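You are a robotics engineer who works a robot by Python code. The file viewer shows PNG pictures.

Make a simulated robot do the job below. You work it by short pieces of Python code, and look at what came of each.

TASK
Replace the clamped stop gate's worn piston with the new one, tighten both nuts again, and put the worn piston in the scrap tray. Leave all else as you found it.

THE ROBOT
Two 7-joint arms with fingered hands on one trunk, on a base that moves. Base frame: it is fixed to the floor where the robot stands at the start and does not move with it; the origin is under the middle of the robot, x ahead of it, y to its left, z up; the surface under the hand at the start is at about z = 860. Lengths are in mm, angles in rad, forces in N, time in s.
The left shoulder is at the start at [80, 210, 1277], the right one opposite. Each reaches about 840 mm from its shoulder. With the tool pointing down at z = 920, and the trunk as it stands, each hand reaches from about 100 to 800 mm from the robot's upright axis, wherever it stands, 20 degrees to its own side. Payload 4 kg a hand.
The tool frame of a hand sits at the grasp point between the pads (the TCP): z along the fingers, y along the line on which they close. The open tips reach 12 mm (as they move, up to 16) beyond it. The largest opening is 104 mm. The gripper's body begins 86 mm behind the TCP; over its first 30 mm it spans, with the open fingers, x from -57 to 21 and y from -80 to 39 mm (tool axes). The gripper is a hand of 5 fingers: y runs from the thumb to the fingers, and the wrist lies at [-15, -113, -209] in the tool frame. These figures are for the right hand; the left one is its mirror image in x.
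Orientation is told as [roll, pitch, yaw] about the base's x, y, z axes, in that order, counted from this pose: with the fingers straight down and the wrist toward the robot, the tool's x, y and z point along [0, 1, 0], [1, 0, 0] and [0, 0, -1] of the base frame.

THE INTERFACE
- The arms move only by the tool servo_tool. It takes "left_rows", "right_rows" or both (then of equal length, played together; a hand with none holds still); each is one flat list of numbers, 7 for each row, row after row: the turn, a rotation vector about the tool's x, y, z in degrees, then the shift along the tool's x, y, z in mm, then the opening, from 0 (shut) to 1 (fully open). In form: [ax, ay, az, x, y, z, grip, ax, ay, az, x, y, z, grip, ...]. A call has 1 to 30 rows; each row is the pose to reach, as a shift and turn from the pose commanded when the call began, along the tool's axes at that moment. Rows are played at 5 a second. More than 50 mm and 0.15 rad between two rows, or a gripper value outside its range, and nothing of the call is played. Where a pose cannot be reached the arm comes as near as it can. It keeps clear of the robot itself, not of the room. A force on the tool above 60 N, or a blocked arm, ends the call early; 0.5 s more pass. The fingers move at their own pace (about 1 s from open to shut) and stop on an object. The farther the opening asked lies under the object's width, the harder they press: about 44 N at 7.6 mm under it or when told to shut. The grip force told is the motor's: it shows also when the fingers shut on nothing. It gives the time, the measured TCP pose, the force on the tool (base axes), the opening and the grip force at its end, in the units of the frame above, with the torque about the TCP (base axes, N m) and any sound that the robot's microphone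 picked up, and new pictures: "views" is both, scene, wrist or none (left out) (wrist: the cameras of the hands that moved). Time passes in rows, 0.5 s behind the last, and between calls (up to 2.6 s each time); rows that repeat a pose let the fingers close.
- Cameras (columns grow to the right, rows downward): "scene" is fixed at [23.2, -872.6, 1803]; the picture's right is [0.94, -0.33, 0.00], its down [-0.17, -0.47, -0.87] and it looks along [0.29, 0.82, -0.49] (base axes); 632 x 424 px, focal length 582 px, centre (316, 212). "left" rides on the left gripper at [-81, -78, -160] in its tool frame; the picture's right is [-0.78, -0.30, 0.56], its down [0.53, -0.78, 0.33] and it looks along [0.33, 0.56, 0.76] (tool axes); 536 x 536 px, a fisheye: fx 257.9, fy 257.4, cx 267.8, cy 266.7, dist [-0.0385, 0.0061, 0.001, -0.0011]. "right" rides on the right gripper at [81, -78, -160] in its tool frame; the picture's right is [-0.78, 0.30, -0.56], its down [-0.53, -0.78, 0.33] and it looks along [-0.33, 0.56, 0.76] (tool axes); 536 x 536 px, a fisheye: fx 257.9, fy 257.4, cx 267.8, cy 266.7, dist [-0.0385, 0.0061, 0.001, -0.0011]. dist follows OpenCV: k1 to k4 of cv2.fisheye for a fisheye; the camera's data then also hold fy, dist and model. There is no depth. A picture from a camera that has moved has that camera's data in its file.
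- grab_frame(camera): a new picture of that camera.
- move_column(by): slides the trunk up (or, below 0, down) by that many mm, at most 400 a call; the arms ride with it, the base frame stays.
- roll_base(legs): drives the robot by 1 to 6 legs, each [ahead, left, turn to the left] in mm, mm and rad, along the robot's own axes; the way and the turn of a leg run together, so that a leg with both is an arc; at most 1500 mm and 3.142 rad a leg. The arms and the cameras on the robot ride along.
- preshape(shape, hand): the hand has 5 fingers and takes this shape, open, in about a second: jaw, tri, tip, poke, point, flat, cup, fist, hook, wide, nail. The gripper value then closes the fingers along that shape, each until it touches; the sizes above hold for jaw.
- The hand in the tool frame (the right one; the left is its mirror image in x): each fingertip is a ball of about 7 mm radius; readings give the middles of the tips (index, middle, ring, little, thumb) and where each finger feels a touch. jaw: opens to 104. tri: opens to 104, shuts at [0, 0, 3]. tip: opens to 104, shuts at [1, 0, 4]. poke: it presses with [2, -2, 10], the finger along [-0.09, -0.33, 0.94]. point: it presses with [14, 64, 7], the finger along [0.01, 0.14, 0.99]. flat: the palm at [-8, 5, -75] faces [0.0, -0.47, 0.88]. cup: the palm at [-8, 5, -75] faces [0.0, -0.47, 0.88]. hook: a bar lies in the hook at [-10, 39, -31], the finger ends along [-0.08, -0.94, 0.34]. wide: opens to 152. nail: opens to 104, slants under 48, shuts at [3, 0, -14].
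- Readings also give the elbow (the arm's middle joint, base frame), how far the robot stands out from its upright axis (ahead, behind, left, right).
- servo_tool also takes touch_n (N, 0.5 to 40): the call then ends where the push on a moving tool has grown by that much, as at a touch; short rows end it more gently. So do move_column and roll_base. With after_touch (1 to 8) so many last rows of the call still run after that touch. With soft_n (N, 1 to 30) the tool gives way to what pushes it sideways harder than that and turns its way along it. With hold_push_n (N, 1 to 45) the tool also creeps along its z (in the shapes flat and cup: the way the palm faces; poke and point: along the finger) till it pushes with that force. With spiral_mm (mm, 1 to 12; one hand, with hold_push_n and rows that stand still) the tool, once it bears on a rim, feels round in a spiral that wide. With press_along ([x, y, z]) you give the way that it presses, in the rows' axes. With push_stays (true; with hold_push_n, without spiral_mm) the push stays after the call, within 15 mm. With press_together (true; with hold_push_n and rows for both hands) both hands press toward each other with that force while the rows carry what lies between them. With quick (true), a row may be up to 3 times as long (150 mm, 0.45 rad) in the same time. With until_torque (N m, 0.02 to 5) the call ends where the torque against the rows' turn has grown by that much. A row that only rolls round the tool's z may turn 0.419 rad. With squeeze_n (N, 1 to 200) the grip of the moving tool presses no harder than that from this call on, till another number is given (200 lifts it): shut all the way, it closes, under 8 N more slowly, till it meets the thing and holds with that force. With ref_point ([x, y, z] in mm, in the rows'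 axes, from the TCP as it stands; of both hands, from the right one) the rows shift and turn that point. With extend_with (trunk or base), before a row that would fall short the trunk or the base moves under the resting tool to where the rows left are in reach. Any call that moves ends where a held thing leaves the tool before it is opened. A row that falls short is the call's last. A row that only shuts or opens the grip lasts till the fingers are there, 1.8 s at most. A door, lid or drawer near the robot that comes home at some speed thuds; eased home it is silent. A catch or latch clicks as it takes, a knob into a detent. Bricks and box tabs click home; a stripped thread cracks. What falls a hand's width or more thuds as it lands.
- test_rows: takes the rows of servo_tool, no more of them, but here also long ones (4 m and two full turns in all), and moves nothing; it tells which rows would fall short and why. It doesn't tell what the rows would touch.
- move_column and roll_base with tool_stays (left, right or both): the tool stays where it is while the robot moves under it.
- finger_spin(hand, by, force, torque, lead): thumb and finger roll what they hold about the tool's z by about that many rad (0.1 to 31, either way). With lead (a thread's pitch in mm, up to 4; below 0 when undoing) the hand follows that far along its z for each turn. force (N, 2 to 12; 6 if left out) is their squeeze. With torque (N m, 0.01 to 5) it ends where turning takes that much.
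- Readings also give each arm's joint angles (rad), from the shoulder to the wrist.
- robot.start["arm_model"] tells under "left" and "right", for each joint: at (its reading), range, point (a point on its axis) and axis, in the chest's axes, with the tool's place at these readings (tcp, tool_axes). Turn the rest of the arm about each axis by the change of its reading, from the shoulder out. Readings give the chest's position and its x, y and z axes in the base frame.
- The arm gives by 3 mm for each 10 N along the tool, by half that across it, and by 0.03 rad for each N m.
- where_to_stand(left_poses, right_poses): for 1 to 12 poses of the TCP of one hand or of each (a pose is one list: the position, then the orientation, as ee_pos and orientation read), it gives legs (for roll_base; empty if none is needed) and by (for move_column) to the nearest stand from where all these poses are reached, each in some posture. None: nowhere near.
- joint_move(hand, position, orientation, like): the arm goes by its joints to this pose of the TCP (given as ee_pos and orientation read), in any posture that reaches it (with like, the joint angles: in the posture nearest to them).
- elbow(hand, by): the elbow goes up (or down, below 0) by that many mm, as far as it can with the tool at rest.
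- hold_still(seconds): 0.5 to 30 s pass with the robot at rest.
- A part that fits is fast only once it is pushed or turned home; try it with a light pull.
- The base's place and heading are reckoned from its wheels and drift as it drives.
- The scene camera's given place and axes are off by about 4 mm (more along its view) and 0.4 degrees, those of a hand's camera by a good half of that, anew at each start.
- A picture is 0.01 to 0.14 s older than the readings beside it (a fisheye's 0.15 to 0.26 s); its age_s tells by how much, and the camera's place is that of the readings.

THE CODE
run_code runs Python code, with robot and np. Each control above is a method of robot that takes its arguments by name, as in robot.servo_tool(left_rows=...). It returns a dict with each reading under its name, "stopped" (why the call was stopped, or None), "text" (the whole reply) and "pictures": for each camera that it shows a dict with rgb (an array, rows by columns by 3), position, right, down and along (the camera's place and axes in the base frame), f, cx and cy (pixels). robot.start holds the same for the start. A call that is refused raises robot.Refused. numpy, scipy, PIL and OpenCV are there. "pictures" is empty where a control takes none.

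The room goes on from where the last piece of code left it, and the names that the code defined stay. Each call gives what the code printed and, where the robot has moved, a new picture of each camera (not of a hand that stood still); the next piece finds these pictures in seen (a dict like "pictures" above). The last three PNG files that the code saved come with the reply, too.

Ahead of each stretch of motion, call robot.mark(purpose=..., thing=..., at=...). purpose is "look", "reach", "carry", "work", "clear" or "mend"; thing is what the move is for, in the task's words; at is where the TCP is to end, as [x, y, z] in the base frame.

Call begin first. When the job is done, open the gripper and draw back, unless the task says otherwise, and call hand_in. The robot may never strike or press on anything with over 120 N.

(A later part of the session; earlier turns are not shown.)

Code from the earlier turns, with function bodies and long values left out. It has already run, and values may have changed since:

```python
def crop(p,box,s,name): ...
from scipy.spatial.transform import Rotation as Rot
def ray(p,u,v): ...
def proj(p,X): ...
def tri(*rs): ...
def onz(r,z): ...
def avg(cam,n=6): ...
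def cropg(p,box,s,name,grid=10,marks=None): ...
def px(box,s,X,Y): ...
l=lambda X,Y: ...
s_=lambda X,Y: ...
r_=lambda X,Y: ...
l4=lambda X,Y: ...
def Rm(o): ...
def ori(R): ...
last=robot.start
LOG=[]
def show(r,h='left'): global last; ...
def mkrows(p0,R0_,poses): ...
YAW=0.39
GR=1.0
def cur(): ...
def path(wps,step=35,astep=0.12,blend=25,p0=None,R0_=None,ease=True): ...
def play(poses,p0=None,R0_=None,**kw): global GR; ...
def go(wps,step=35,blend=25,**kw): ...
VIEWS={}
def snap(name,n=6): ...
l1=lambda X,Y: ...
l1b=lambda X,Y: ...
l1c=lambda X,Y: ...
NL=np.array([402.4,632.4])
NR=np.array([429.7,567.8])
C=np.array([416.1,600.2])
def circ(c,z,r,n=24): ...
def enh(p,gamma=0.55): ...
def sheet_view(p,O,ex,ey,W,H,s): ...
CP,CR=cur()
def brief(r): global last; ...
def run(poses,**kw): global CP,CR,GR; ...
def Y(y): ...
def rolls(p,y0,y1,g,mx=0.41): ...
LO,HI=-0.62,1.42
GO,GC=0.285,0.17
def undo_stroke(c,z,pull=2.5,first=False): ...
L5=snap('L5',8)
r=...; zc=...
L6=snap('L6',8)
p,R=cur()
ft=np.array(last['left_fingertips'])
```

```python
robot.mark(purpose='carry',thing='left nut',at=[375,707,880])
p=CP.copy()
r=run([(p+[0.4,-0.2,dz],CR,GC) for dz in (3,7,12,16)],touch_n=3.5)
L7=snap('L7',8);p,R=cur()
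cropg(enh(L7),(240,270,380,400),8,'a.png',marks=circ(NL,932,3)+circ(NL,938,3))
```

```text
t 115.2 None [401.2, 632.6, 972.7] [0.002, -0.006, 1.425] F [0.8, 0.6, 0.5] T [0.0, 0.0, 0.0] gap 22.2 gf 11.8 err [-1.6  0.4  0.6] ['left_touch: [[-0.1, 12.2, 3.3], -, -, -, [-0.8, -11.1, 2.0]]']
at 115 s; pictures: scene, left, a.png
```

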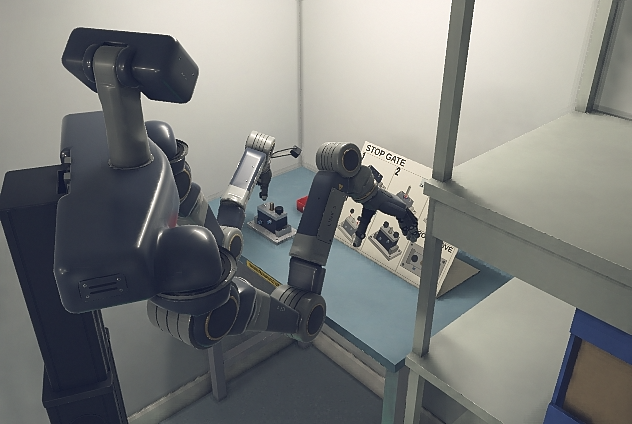

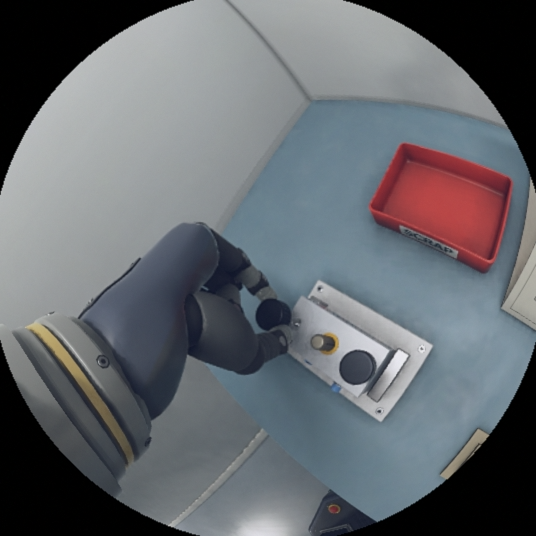

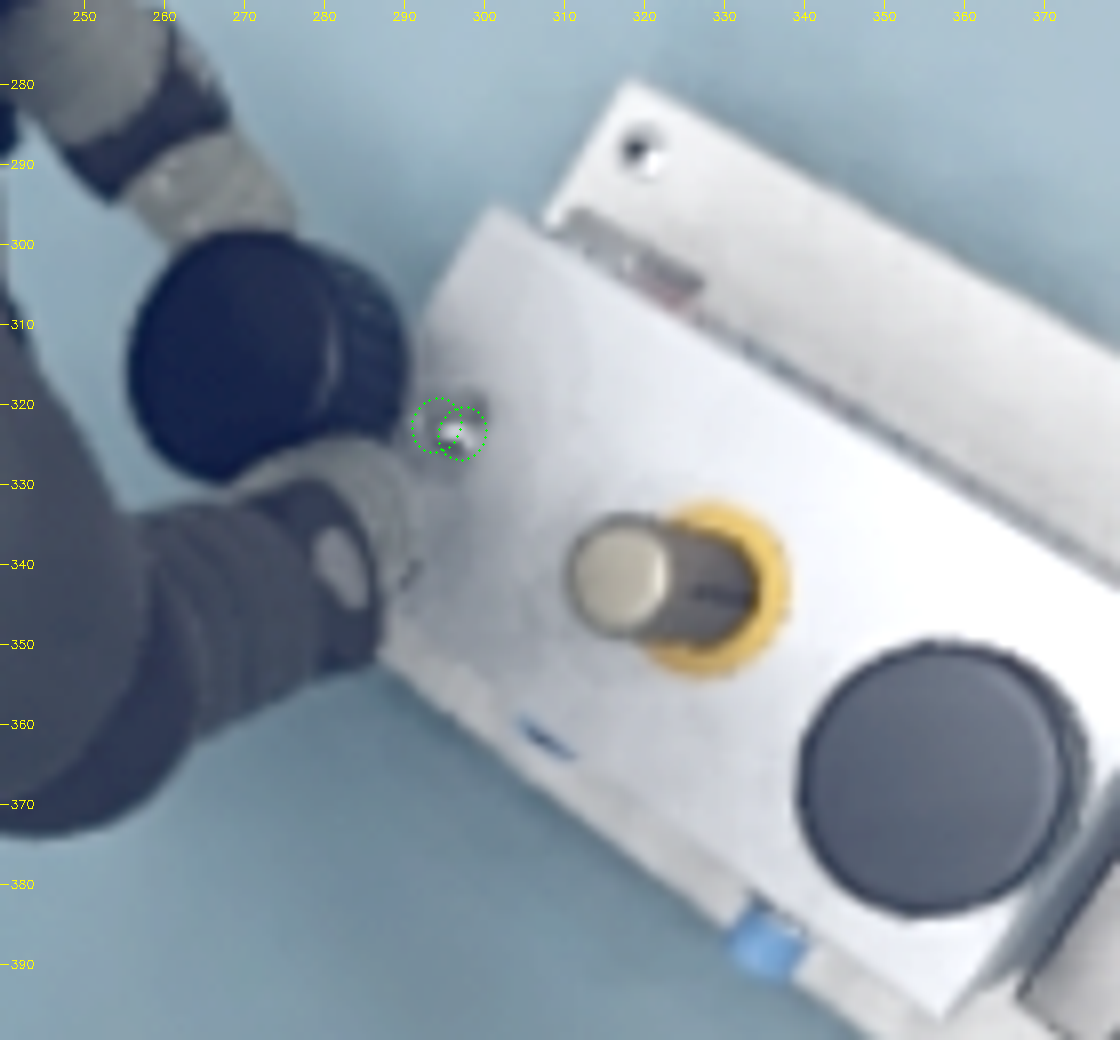

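```python
nv=np.array([np.cos(YAW),np.sin(YAW)]);tv=np.array([-np.sin(YAW),np.cos(YAW)])
def G(dn,dt): return C+dn*nv+dt*tv
def cgo(wps,step=35,blend=25,extra=[],**kw): return run(path(wps,step=step,blend=blend,p0=CP,R0_=CR)+extra,**kw)
PL=G(-35,125); PR=G(30,125); print(PL,PR)
robot.mark(purpose='carry',thing='left nut',at=[*PL,880])
cgo([((*G(-15,95),970),Y(1.0),GC),((*PL,930),Y(0.7),GC),((*PL,889),Y(0.6),GC)],blend=30)
r=run([((*PL,z),Y(0.6),GC) for z in (885,882,879,876,873)],touch_n=1.5)
L8=snap('L8',6)
cropg(enh(L8),(220,260,340,380),8,'a.png')
```

```text
[336.20463101 702.50703795] [396.32371991 727.21928494]
t 117.3 None [335.4, 703.0, 891.7] [0.005, 0.004, 0.601] F [0.5, -1.0, -0.3] T [0.0, 0.02, 0.02] gap 22.2 gf 12.2 err [-0.8  0.5  2.7] ['left_touch: [[0.0, 12.1, 2.8], -, -, -, [-0.6, -11.2, 2.3]]']
t 119.1 stopped in row 5 (left hand): the force on the tool changed by as much as was asked; the commanded pose now lies on the row's line, as far along as the tool got [334.6, 703.6, 875.4] [0.005, 0.005, 0.602] F [1.1, 0.4, 0.2] T [-0.03, 0.01, 0.02] gap 22.5 gf 12.1 err [0. 0. 0.] ['left_touch: [[0.4, 11.9, 3.0], -, -, -, [-1.3, -10.4, 2.1]]', "stopped in row 5 (left hand): the force on the tool changed by as much as was asked; the commanded pose now lies on the row's line, as far along as the tool got"]
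at 119 s; pictures: scene, left, a.png
```

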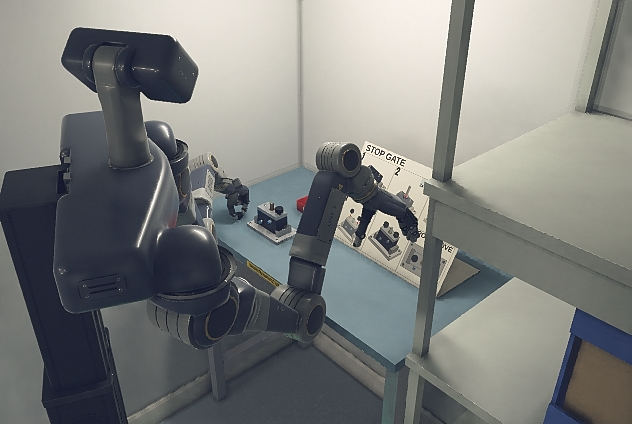

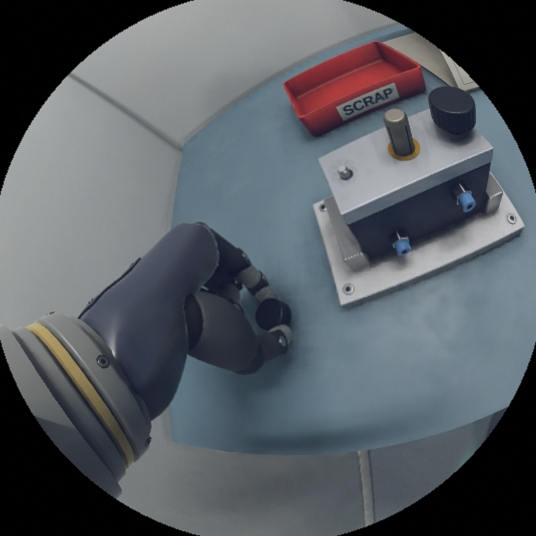

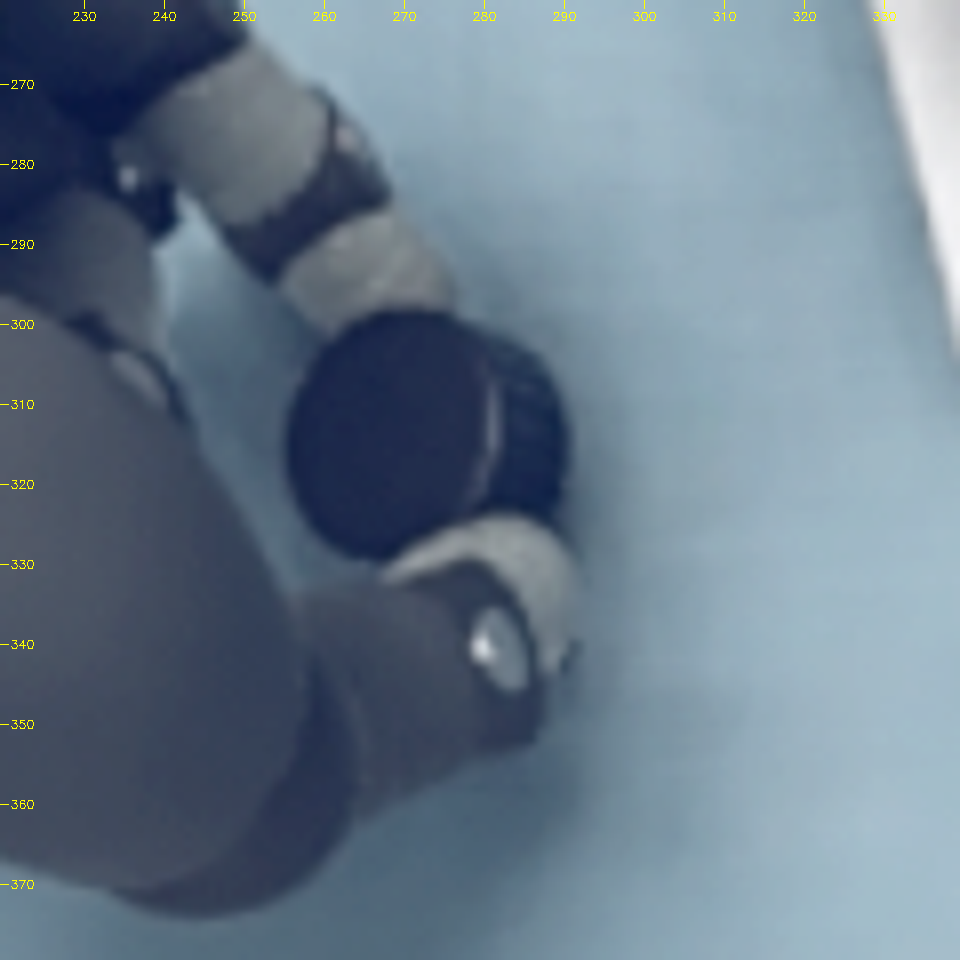

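```python
CP=np.array([*PL,875.0]);CR=Y(0.6)
def run(poses,**kw):
    global CP,CR,GR
    import re
    r=robot.servo_tool(left_rows=mkrows(CP,CR,poses),**kw)
    GR=poses[-1][2]
    m=re.search(r'row (\d+)',r['stopped'] or '')
    if kw.get('hold_push_n') or kw.get('soft_n') or kw.get('after_touch'):
        CP=np.array(r['left_ee_pos'],float);CR=Rm(r['left_orientation'])
    elif r['stopped']:
        if m and "row's line" in r['stopped']:
            i=int(m.group(1))-1
            a=(CP,CR) if i==0 else poses[i-1]; b=poses[i]
            pa,pb=np.array(a[0],float),np.array(b[0],float); d=pb-pa
            if np.linalg.norm(d)>0.3:
                t=(np.array(r['left_ee_pos'])-pa)@d/(d@d); CP=pa+t*d; CR=b[1]
            else:
                CP=pb; CR=Y(r['left_orientation'][2])
            GR=b[2]
        else:
            CP=np.array(r['left_ee_pos'],float);CR=Rm(r['left_orientation'])
    else: CP=np.array(poses[-1][0],float);CR=poses[-1][1]
    return brief(r)
L8=snap('L8',12)
cropg(L8,(305,75,505,235),6,'a.png')
cropg(enh(L8),(315,140,385,210),14,'b.png',marks=circ(NL,932,3,12)+circ(NL,938,3,12))
cropg(enh(L8),(415,75,495,155),12,'c.png',marks=circ(NR,953.8,12)+circ(NR,939.8,12)+circ(NR,932,6))
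```

```text
at 119 s; pictures: a.png, b.png, c.png
```

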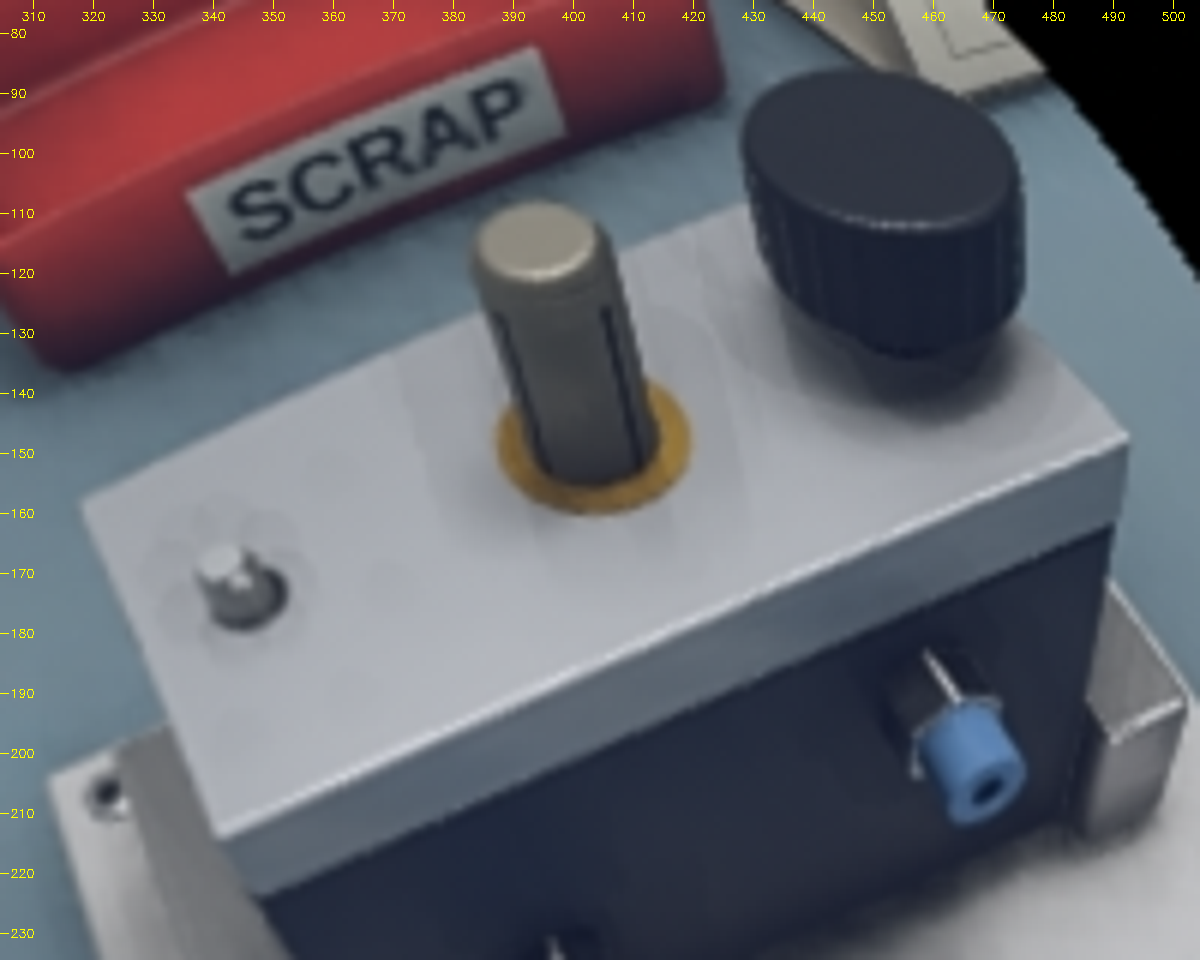

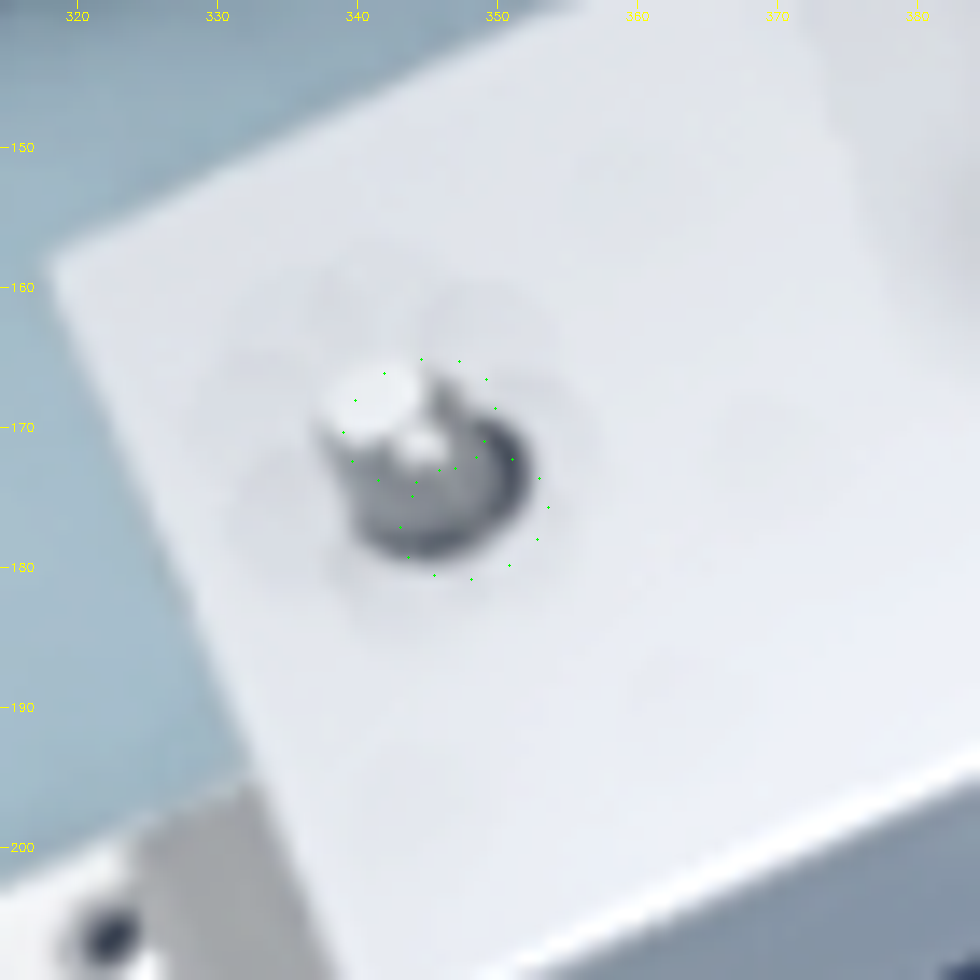

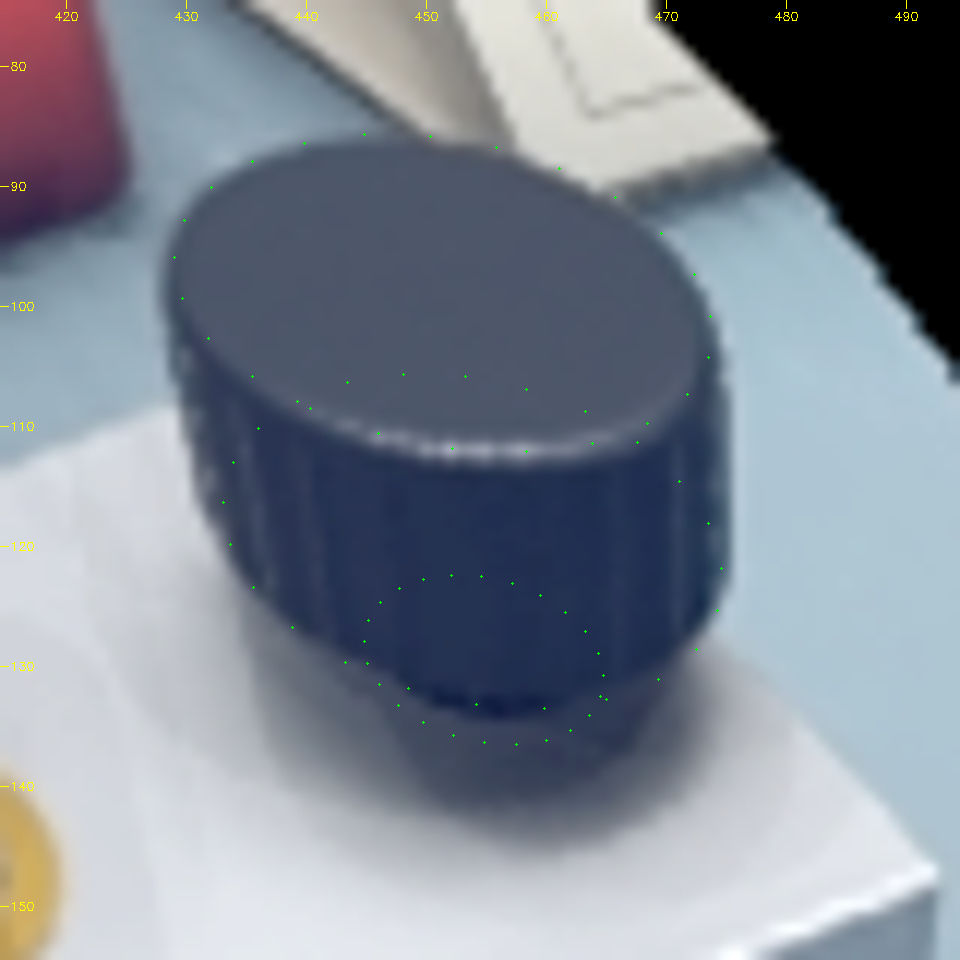

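```python
robot.mark(purpose='clear',thing='left nut',at=[*PL,930])
p=CP.copy()
run([(p,CR,0.31),(p+[0,0,12],CR,0.33),(p+[0,0,35],Y(0.55),0.34)])
L9=snap('L9',6)
robot.mark(purpose='reach',thing='right nut',at=[*NR,950])
cgo([((*G(-25,95),985),Y(0.25),0.34),((*G(0,-20),990),Y(-0.45),0.34),((*NR,980),Y(LO),0.33),((*NR,950.5),Y(LO),0.32)],blend=30)
L10=snap('L10',8);p,R=cur();ft=np.array(last['left_fingertips'])
cropg(enh(L9),(230,260,350,380),7,'a.png')
cropg(enh(L10),(220,240,360,380),7,'b.png',marks=circ(NR,953.8,12)+circ(C,957,5)+[p+R@f for f in ft[[0,4]]]+circ(CP,953.8,1,4))
```

```text
t 120.8 None [335.1, 703.3, 908.8] [0.005, 0.003, 0.56] F [0.1, 0.5, -0.1] T [-0.01, 0.0, 0.01] gap 38.3 gf 0.0 err [-1.1  0.8 -1.2] []
t 123.7 None [428.8, 569.9, 950.7] [0.002, 0.004, -0.619] F [1.0, 0.4, 0.1] T [0.0, 0.03, 0.03] gap 32.9 gf 0.3 err [-0.9  2.1  0.2] []
at 124 s; pictures: scene, left, a.png, b.png
```

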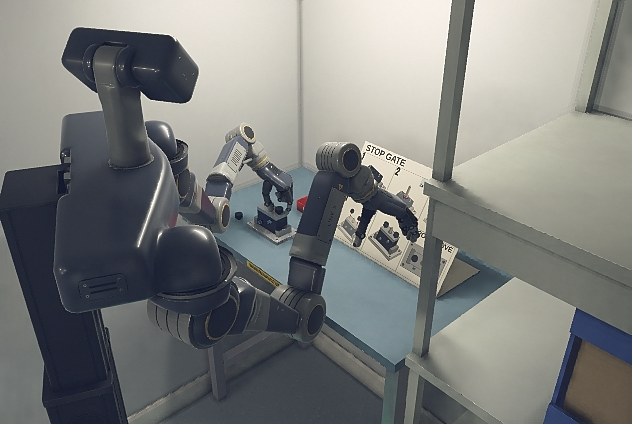

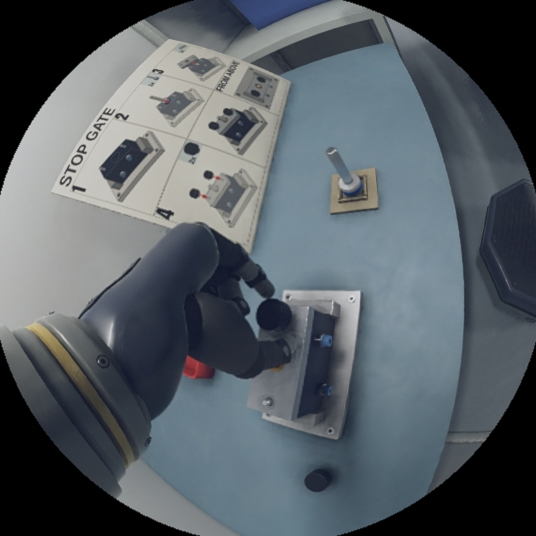

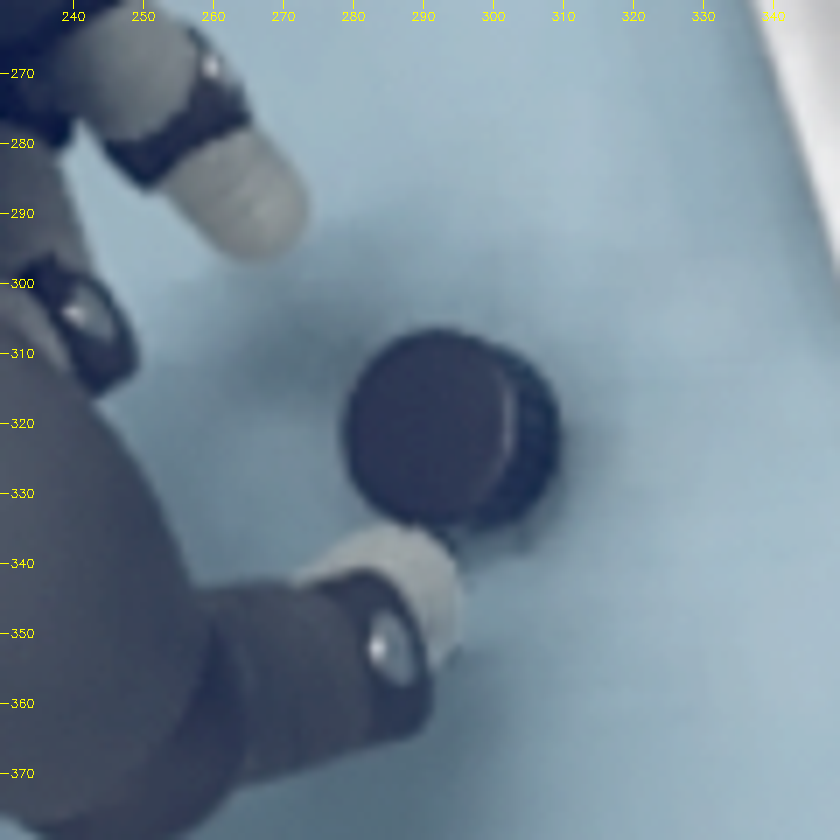

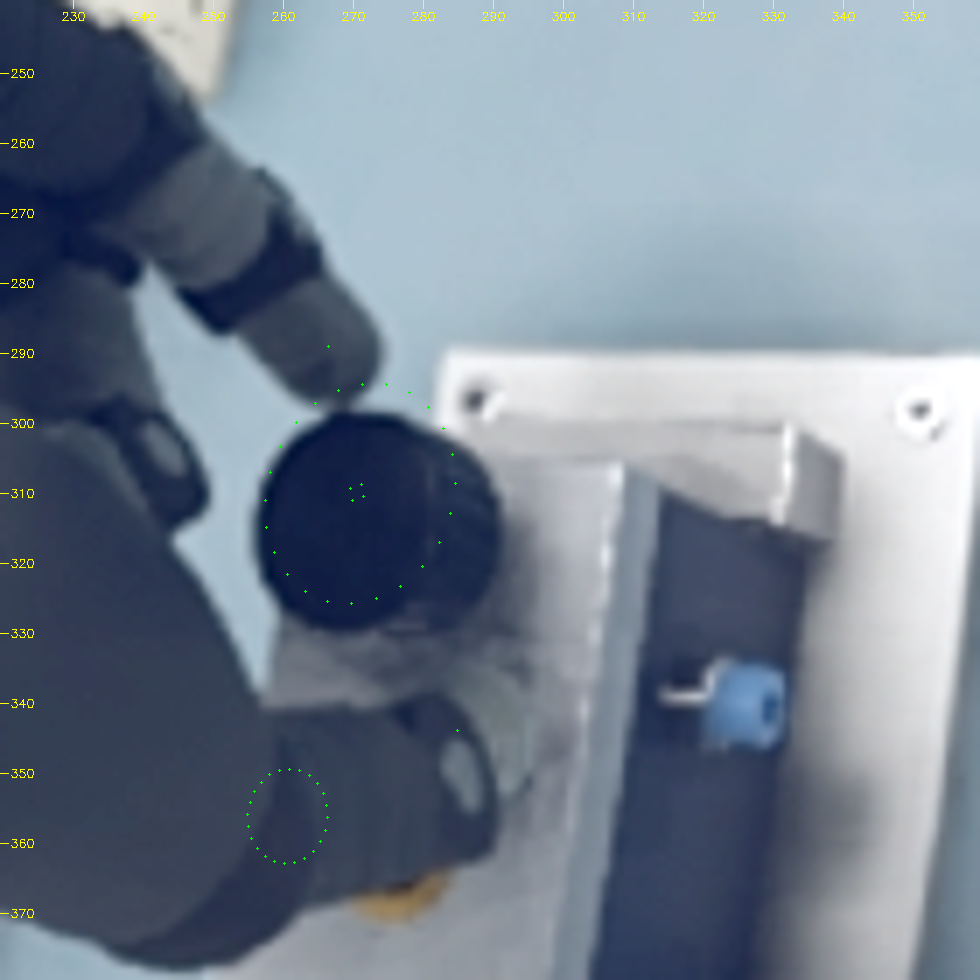

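```python
robot.mark(purpose='work',thing='right nut',at=[*NR,954])
p=CP.copy()
r=run([(p,Y(LO),0.1)]+[(p,Y(LO+a),0.1) for a in (0.03,0.06,0.09,0.12,0.15,0.18,0.21,0.24,0.28,0.33)],squeeze_n=35,until_torque=0.12)
print(r['left_fingertips'])
```

```text
t 126.9 None [430.3, 568.9, 950.5] [-0.001, -0.001, -0.288] F [-1.3, -2.0, 0.4] T [0.0, -0.03, -0.05] gap 14.6 gf 26.4 err [0.6 1.1 0. ] ['left_touch: [[-1.5, 12.2, 4.0], -, -, -, [-0.5, -11.2, 2.6]]']
[[-1.2, 15.8, 3.9], [7.3, -1.9, -58.3], [24.8, -4.2, -64.9], [36.7, -6.0, -70.6], [-0.5, -16.6, 3.3]]
at 127 s; pictures: scene, left
```

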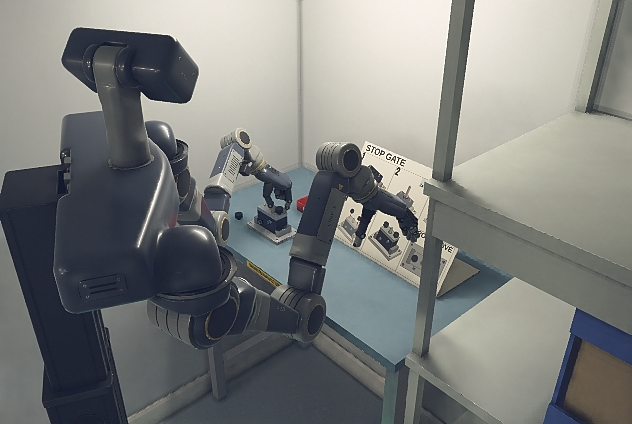

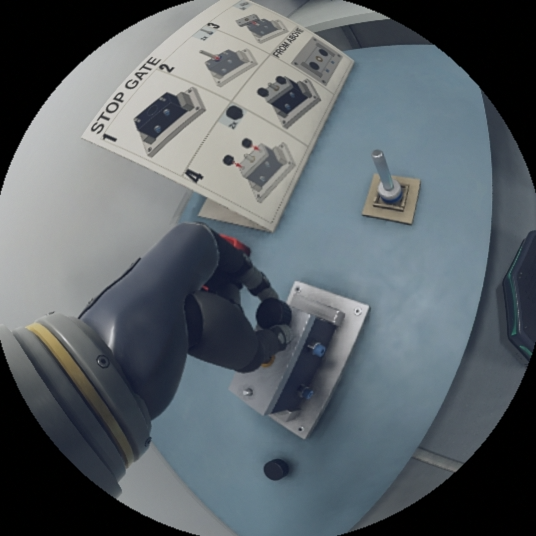

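```python
r=run(rolls(p,ori(CR)[2],HI,0.1,0.35)+[(p,Y(HI),0.1)],until_torque=0.15)
L11=snap('L11',8)
cropg(enh(L11),(220,240,360,380),7,'b.png')
```

```text
t 128.5 None [430.6, 567.5, 950.2] [0.0, -0.006, 1.426] F [2.2, -1.0, -0.3] T [0.04, -0.03, -0.03] gap 14.6 gf 24.8 err [ 0.9 -0.3 -0.3] ['left_touch: [[0.5, 11.9, 4.0], -, -, -, [-0.9, -11.3, 2.6]]']
at 128 s; pictures: scene, left, b.png
```

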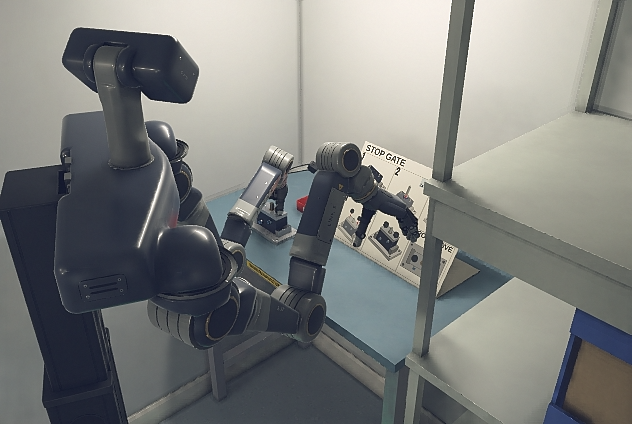

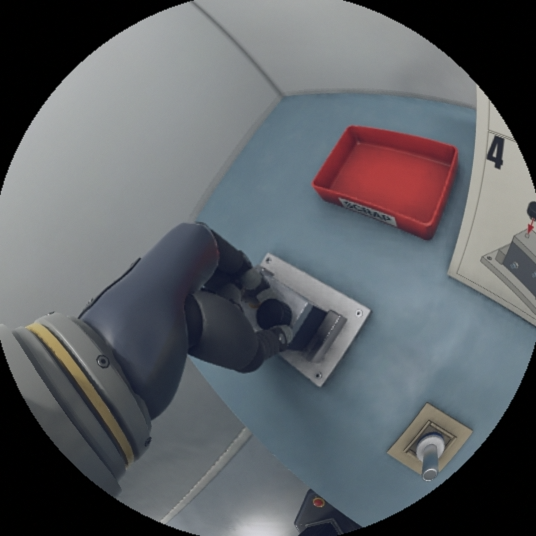

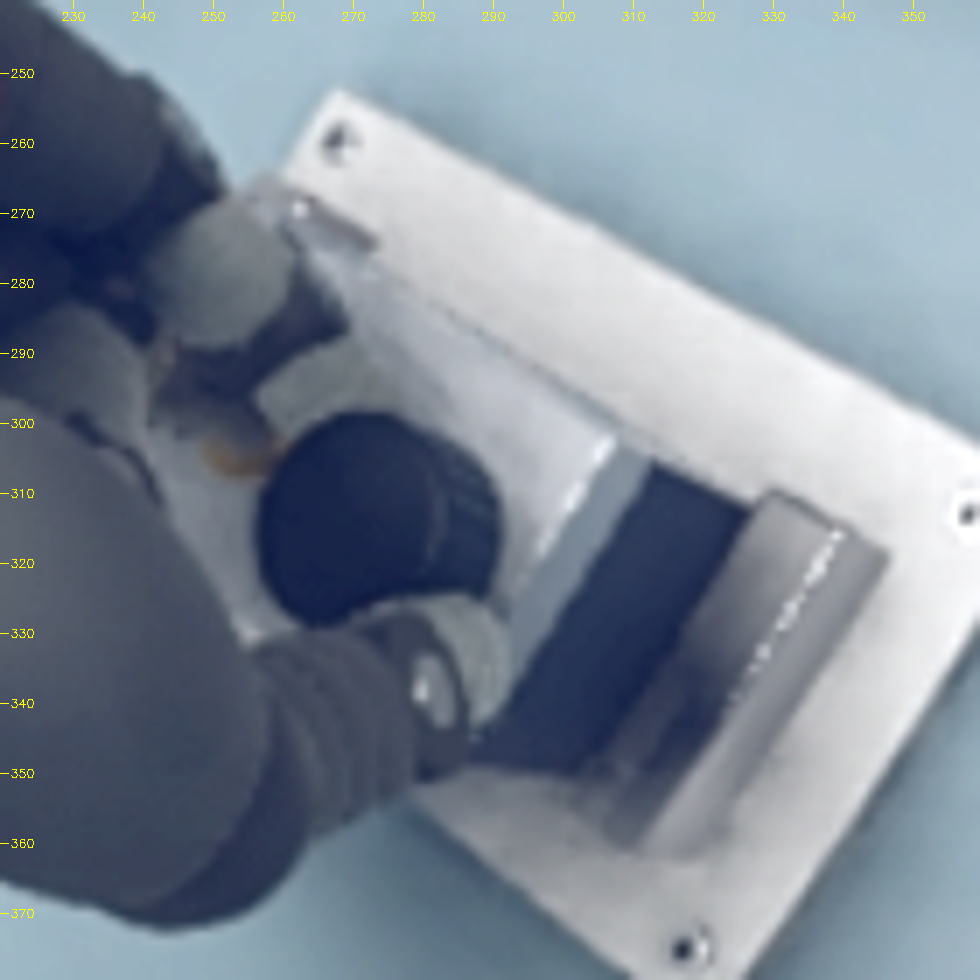

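```python
def strokes(c,zs,a,b,g0=None):
    """from yaw b (closed) : open, roll to a, close, roll to b"""
    poses=[];q=CP.copy();y0=ori(CR)[2];s=np.sign(a-b)
    for z in zs:
        p=np.array([*c,z])
        poses+=[(q,Y(y0),GO),(p,Y(y0+s*0.02),GO)]+rolls(p,y0+s*0.02,a,GO)+[(p,Y(a),GC)]+rolls(p,a,b,GC)
        q=p;y0=b
    return poses
zc=949.8
for k in range(3):
    r=run(strokes(NR,[zc+0.37,zc+0.74],LO,HI),squeeze_n=12); zc+=0.74
    if r['stopped']: break
else:
  for i in range(8):
    zc+=0.37
    r=undo_stroke(NR,zc)
    if r['stopped'] or abs(r['left_mean force'][2])<1.3: break
L12=snap('L12',8)
cropg(enh(L12),(220,240,360,380),7,'b.png');print(zc)
```

```text
t 137.3 None [430.4, 567.6, 950.0] [0.001, -0.008, 1.421] F [4.4, 0.3, -0.8] T [0.03, -0.03, -0.03] gap 20.1 gf 11.6 err [ 0.7 -0.2 -0.5] ['left_touch: [[0.6, 12.6, 3.6], -, -, -, [-0.1, -11.5, 3.2]]']
t 146.8 None [431.2, 569.3, 949.8] [-0.004, -0.006, 1.424] F [2.2, 1.5, -0.4] T [0.01, -0.05, -0.01] gap 20.8 gf 12.3 err [ 1.5  1.5 -1.5] ['left_touch: [[-1.7, 12.2, 4.1], -, -, -, [1.3, -12.2, 2.2]]']
t 155.7 None [430.6, 569.1, 952.4] [-0.004, -0.009, 1.422] F [1.9, 0.3, 2.0] T [-0.01, 0.0, -0.02] gap 19.9 gf 12.1 err [0.9 1.3 0.4] ['left_touch: [[-0.9, 11.9, 4.7], -, -, -, [0.1, -12.0, 3.1]]']
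t 160.7 None [430.2, 569.3, 952.9] [0.005, -0.004, 1.421] F [0.47, -1.01, -2.76] T [-0.03, 0.03, -0.01] gap 19.9 gf 11.9 err [ 0.5  1.5 -2. ] ['left_touch: [[-0.9, 11.8, 4.4], -, -, -, [-2.0, -12.3, 3.2]]']
t 165.4 None [430.5, 569.3, 953.4] [0.006, 0.0, 1.421] F [1.06, -0.13, -4.15] T [0.0, 0.0, -0.03] gap 21.6 gf 11.5 err [ 0.8  1.5 -1.9] ['left_touch: [[-1.2, 12.2, 3.0], -, -, -, [1.5, -12.3, 2.9]]']
t 171.6 None [429.9, 567.9, 954.7] [0.001, -0.003, 1.423] F [2.15, 0.47, -3.21] T [0.02, 0.01, -0.04] gap 19.0 gf 8.4 err [ 0.2  0.1 -0.9] ['left_touch: [[-0.7, 12.5, 4.1], -, -, -, [-0.7, -11.8, 3.0]]']
t 176.7 None [429.9, 567.9, 954.7] [0.002, -0.001, 1.426] F [-0.41, -0.44, -2.4] T [0.02, 0.02, -0.03] gap 20.6 gf 12.1 err [ 0.2  0.1 -1.3] ['left_touch: [[-1.8, 12.0, 4.4], -, -, -, [-0.2, -12.7, 2.6]]']
t 181.6 None [430.2, 567.5, 954.7] [0.001, -0.002, 1.421] F [1.89, -1.56, -2.44] T [-0.01, -0.03, -0.01] gap 21.1 gf 11.2 err [ 0.5 -0.3 -1.7] ['left_touch: [[-0.4, 11.7, 2.9], -, -, -, [-1.2, -11.4, 3.0]]']
t 186.8 None [429.6, 568.3, 955.7] [0.004, -0.005, 1.425] F [0.96, -0.56, -0.15] T [0.0, -0.02, 0.0] gap 21.3 gf 12.1 err [-0.1  0.5 -1. ] ['left_touch: [[0.0, 11.9, 3.1], -, -, -, [1.4, -11.9, 2.8]]']
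954.24
at 187 s; pictures: scene, left, b.png
```

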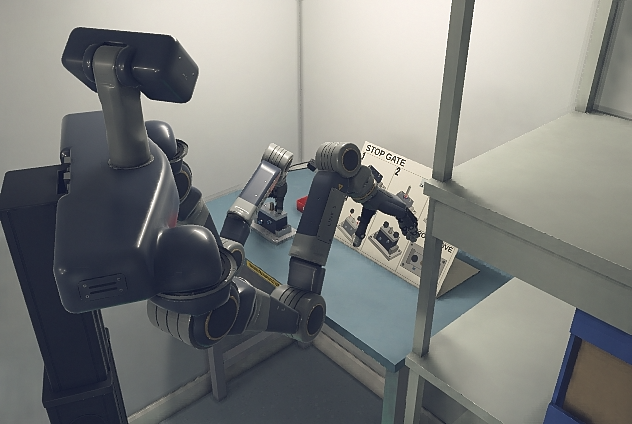

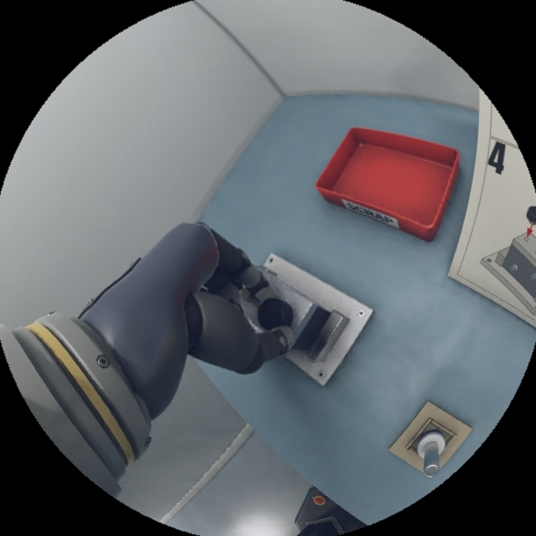

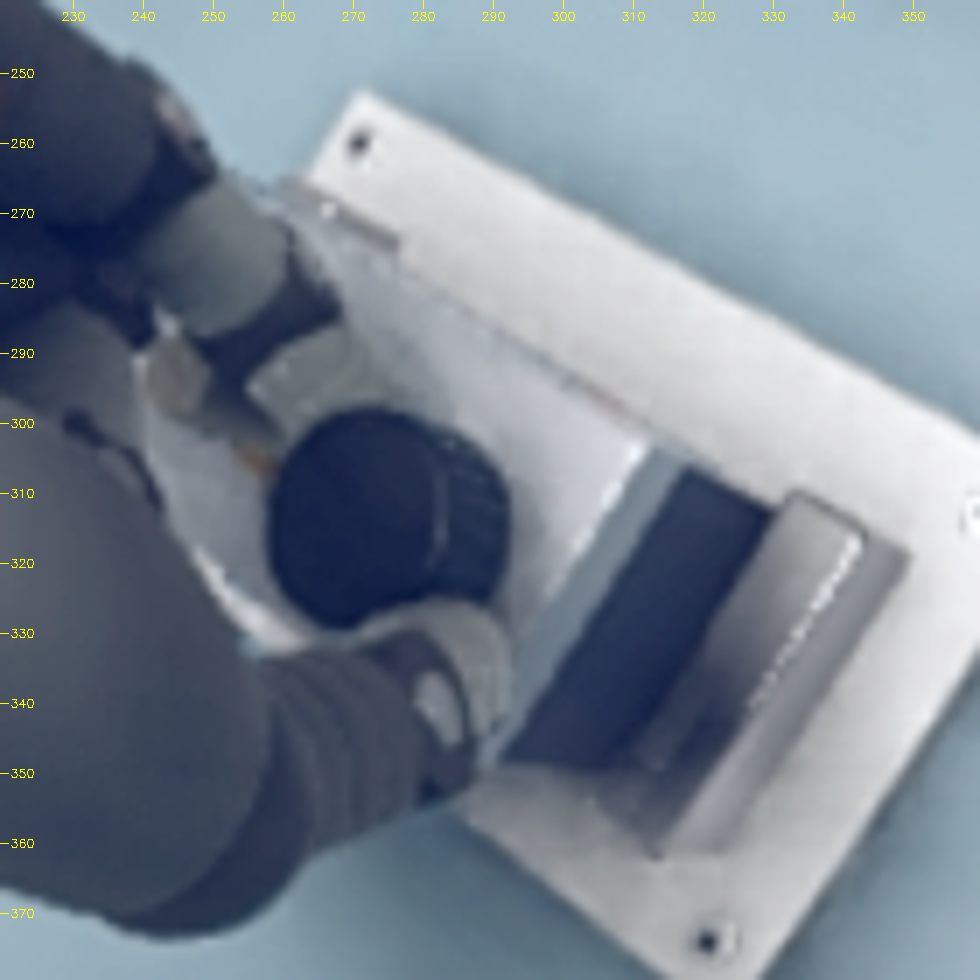

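```python
robot.mark(purpose='carry',thing='right nut',at=[*PR,876])
p=CP.copy()
r=run([(p+[0,0,dz],CR,GC) for dz in (3,7,12)],touch_n=3.5)
if not r['stopped']:
    cgo([((*NR,988),Y(1.38),GC),((*G(25,60),990),Y(0.95),GC),((*PR,955),Y(0.7),GC),((*PR,884),Y(0.6),GC)],blend=30)
    L13=snap('L13',8)
    r=run([((*PR,z),Y(0.6),GC) for z in (881,878,876,874,872)],touch_n=1.5)
L14=snap('L14',10)
cropg(enh(L14),(220,260,340,380),8,'a.png')
```

```text
t 187.9 None [430.0, 568.8, 968.2] [0.004, -0.003, 1.426] F [-0.5, -0.7, -0.2] T [0.02, -0.03, 0.0] gap 21.3 gf 11.9 err [ 0.3  1.  -0.5] ['left_touch: [[-1.3, 12.5, 4.4], -, -, -, [1.4, -12.1, 1.8]]']
t 190.3 None [394.8, 728.7, 883.6] [0.006, -0.001, 0.602] F [-0.1, 0.6, -0.7] T [0.01, -0.02, 0.01] gap 21.3 gf 12.2 err [-1.5  1.5 -0.4] ['left_touch: [[-0.4, 13.1, 3.2], -, -, -, [0.3, -10.6, 1.2]]']
t 191.9 stopped in row 5 (left hand): the force on the tool changed by as much as was asked; the commanded pose now lies on the row's line, as far along as the tool got [395.6, 727.2, 876.5] [0.007, 0.001, 0.604] F [1.3, 0.1, 1.6] T [-0.02, 0.02, 0.02] gap 21.3 gf 11.6 err [-0.7 -0.   0. ] ['left_touch: [[-0.3, 13.0, 4.0], -, -, -, [1.1, -10.4, 1.5]]', "stopped in row 5 (left hand): the force on the tool changed by as much as was asked; the commanded pose now lies on the row's line, as far along as the tool got"]
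at 192 s; pictures: scene, left, a.png
```

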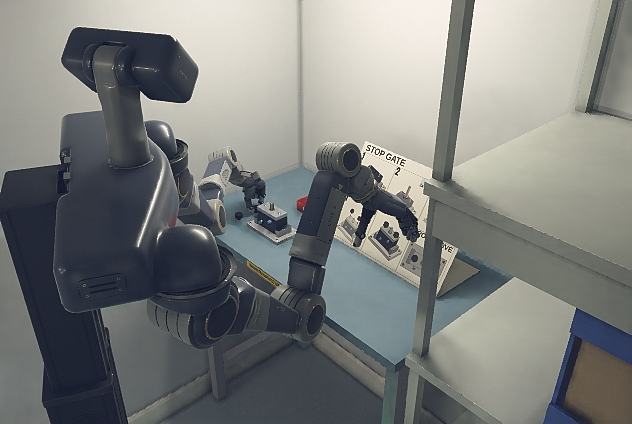

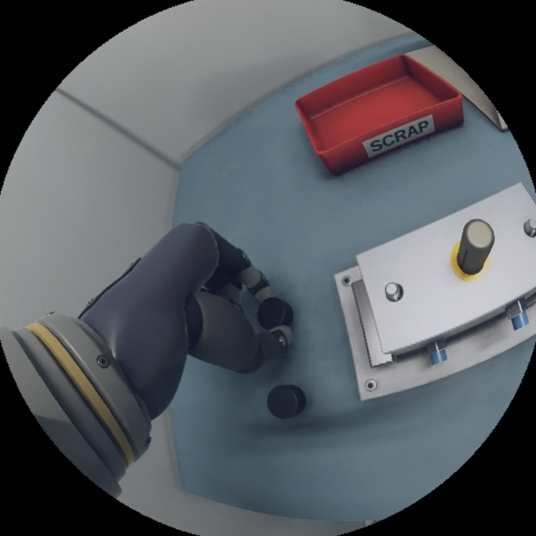

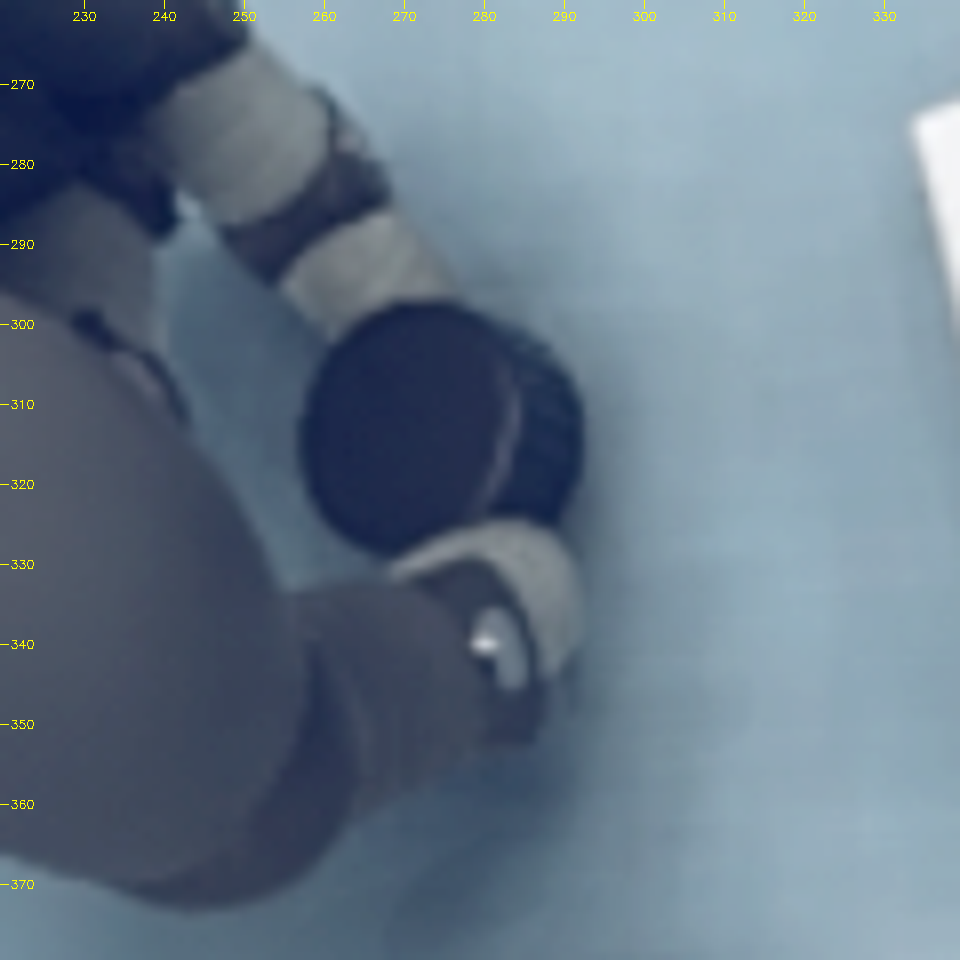

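```python
from scipy.optimize import least_squares
from scipy.ndimage import map_coordinates, gaussian_filter
ZR=np.array([[nv[0],tv[0],0],[nv[1],tv[1],0],[0,0,1]])
def W(X): return np.asarray(X,float)@ZR.T+np.array([*C,0])
def moved(p,x):
    q=dict(p); Rr=Rot.from_rotvec(x[3:6]).as_matrix(); c=p['tcp'] if 'tcp' in p else p['position']
    q['position']=c+Rr@(p['position']-c)+x[:3]
    for k in('right','down','along'): q[k]=Rr@p[k]
    return q
def dark_center(p,uv,rad=4):
    g=gaussian_filter(p['rgb'].astype(float).mean(2),0.7); u,v=np.round(uv).astype(int)
    if not(8<u<528 and 8<v<528): return None
    w=g[v-rad:v+rad+1,u-rad:u+rad+1]; j,i=np.unravel_index(w.argmin(),w.shape); u2,v2=u-rad+i,v-rad+j
    w=g[v2-3:v2+4,u2-3:u2+4]; th=w.min()+0.45*(np.median(g[v2-6:v2+7,u2-6:u2+7])-w.min()); m=np.clip(th-w,0,None)
    if m.sum()<=0: return None
    yy,xx=np.mgrid[-3:4,-3:4]; return np.array([u2+(m*xx).sum()/m.sum(),v2+(m*yy).sum()/m.sum()]), float(np.median(g[v2-6:v2+7,u2-6:u2+7])/w.min())
SC=np.array([[-35,66,874],[-35,-66,874],[35,-66,874],[35,66,874.]])
for n,p in VIEWS.items():
    out=[]
    for s in SC:
        uv=proj(p,W(s)); d=dark_center(p,uv,6)
        out.append(None if d is None else (tuple((d[0]-uv).round(1)),round(d[1],1)))
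    print(n,out)
cropg(L14,(325,170,536,410),5,'a.png',marks=list(W(SC))+list(W([[a,b,934] for a in(-20,20) for b in (-46,46)])))
```

```text
L1 [((np.float64(-6.4), np.float64(6.2)), 1.1), ((np.float64(8.0), np.float64(-4.6)), 1.1), ((np.float64(-5.2), np.float64(-7.1)), 1.1), ((np.float64(-4.9), np.float64(0.0)), 1.2)]
L2 [((np.float64(0.6), np.float64(-0.0)), 1.8), ((np.float64(0.9), np.float64(0.7)), 1.3), ((np.float64(-0.4), np.float64(-1.0)), 2.1), ((np.float64(-8.7), np.float64(0.4)), 1.0)]
L3 [((np.float64(0.5), np.float64(-0.5)), 1.9), ((np.float64(5.0), np.float64(-8.0)), 1.1), ((np.float64(2.2), np.float64(0.7)), 1.9), ((np.float64(2.6), np.float64(-0.1)), 2.2)]
L4 [((np.float64(0.2), np.float64(-0.2)), 1.7), ((np.float64(8.0), np.float64(-4.6)), 1.1), ((np.float64(-1.7), np.float64(0.2)), 2.1), ((np.float64(3.6), np.float64(8.6)), 1.1)]
L5 [((np.float64(6.7), np.float64(5.8)), 1.2), ((np.float64(-0.3), np.float64(-0.3)), 2.5), ((np.float64(1.0), np.float64(-2.3)), 1.5), ((np.float64(0.7), np.float64(-2.3)), 2.5)]
L6 [((np.float64(3.8), np.float64(7.2)), 1.2), ((np.float64(-2.2), np.float64(-0.4)), 2.4), ((np.float64(6.4), np.float64(6.6)), 1.2), ((np.float64(-1.0), np.float64(-2.0)), 2.3)]
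L7 [((np.float64(-1.7), np.float64(6.3)), 1.4), ((np.float64(0.8), np.float64(0.1)), 2.3), ((np.float64(2.2), np.float64(-2.3)), 1.3), ((np.float64(1.1), np.float64(-2.7)), 2.3)]
L8 [((np.float64(-0.8), np.float64(2.3)), 2.7), ((np.float64(0.1), np.float64(2.8)), 2.4), ((np.float64(-0.5), np.float64(-8.5)), 1.1), ((np.float64(-1.2), np.float64(-0.2)), 2.5)]
L9 [((np.float64(-0.8), np.float64(1.1)), 2.4), ((np.float64(0.4), np.float64(1.6)), 2.2), ((np.float64(-2.9), np.float64(-2.1)), 1.1), ((np.float64(-1.1), np.float64(-1.2)), 2.3)]
L10 [((np.float64(-0.7), np.float64(2.3)), 1.8), ((np.float64(-7.3), np.float64(-7.9)), 1.2), ((np.float64(-1.7), np.float64(2.3)), 1.9), ((np.float64(1.1), np.float64(-8.1)), 1.6)]
L11 [((np.float64(3.6), np.float64(-0.7)), 1.2), ((np.float64(0.8), np.float64(-0.2)), 2.2), ((np.float64(1.9), np.float64(-2.1)), 1.7), ((np.float64(1.2), np.float64(-1.9)), 1.8)]
L12 [((np.float64(-0.6), np.float64(0.7)), 1.3), ((np.float64(-0.7), np.float64(-0.1)), 2.1), ((np.float64(0.6), np.float64(-1.9)), 1.6), ((np.float64(0.3), np.float64(-2.0)), 1.9)]
L13 [((np.float64(-0.6), np.float64(0.9)), 2.6), None, ((np.float64(8.0), np.float64(-9.0)), 1.0), ((np.float64(-1.1), np.float64(-1.0)), 2.7)]
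L14 [((np.float64(-0.5), np.float64(1.1)), 2.6), None, ((np.float64(7.3), np.float64(-8.4)), 1.0), ((np.float64(-1.3), np.float64(-1.8)), 2.9)]
at 192 s; pictures: a.png
```

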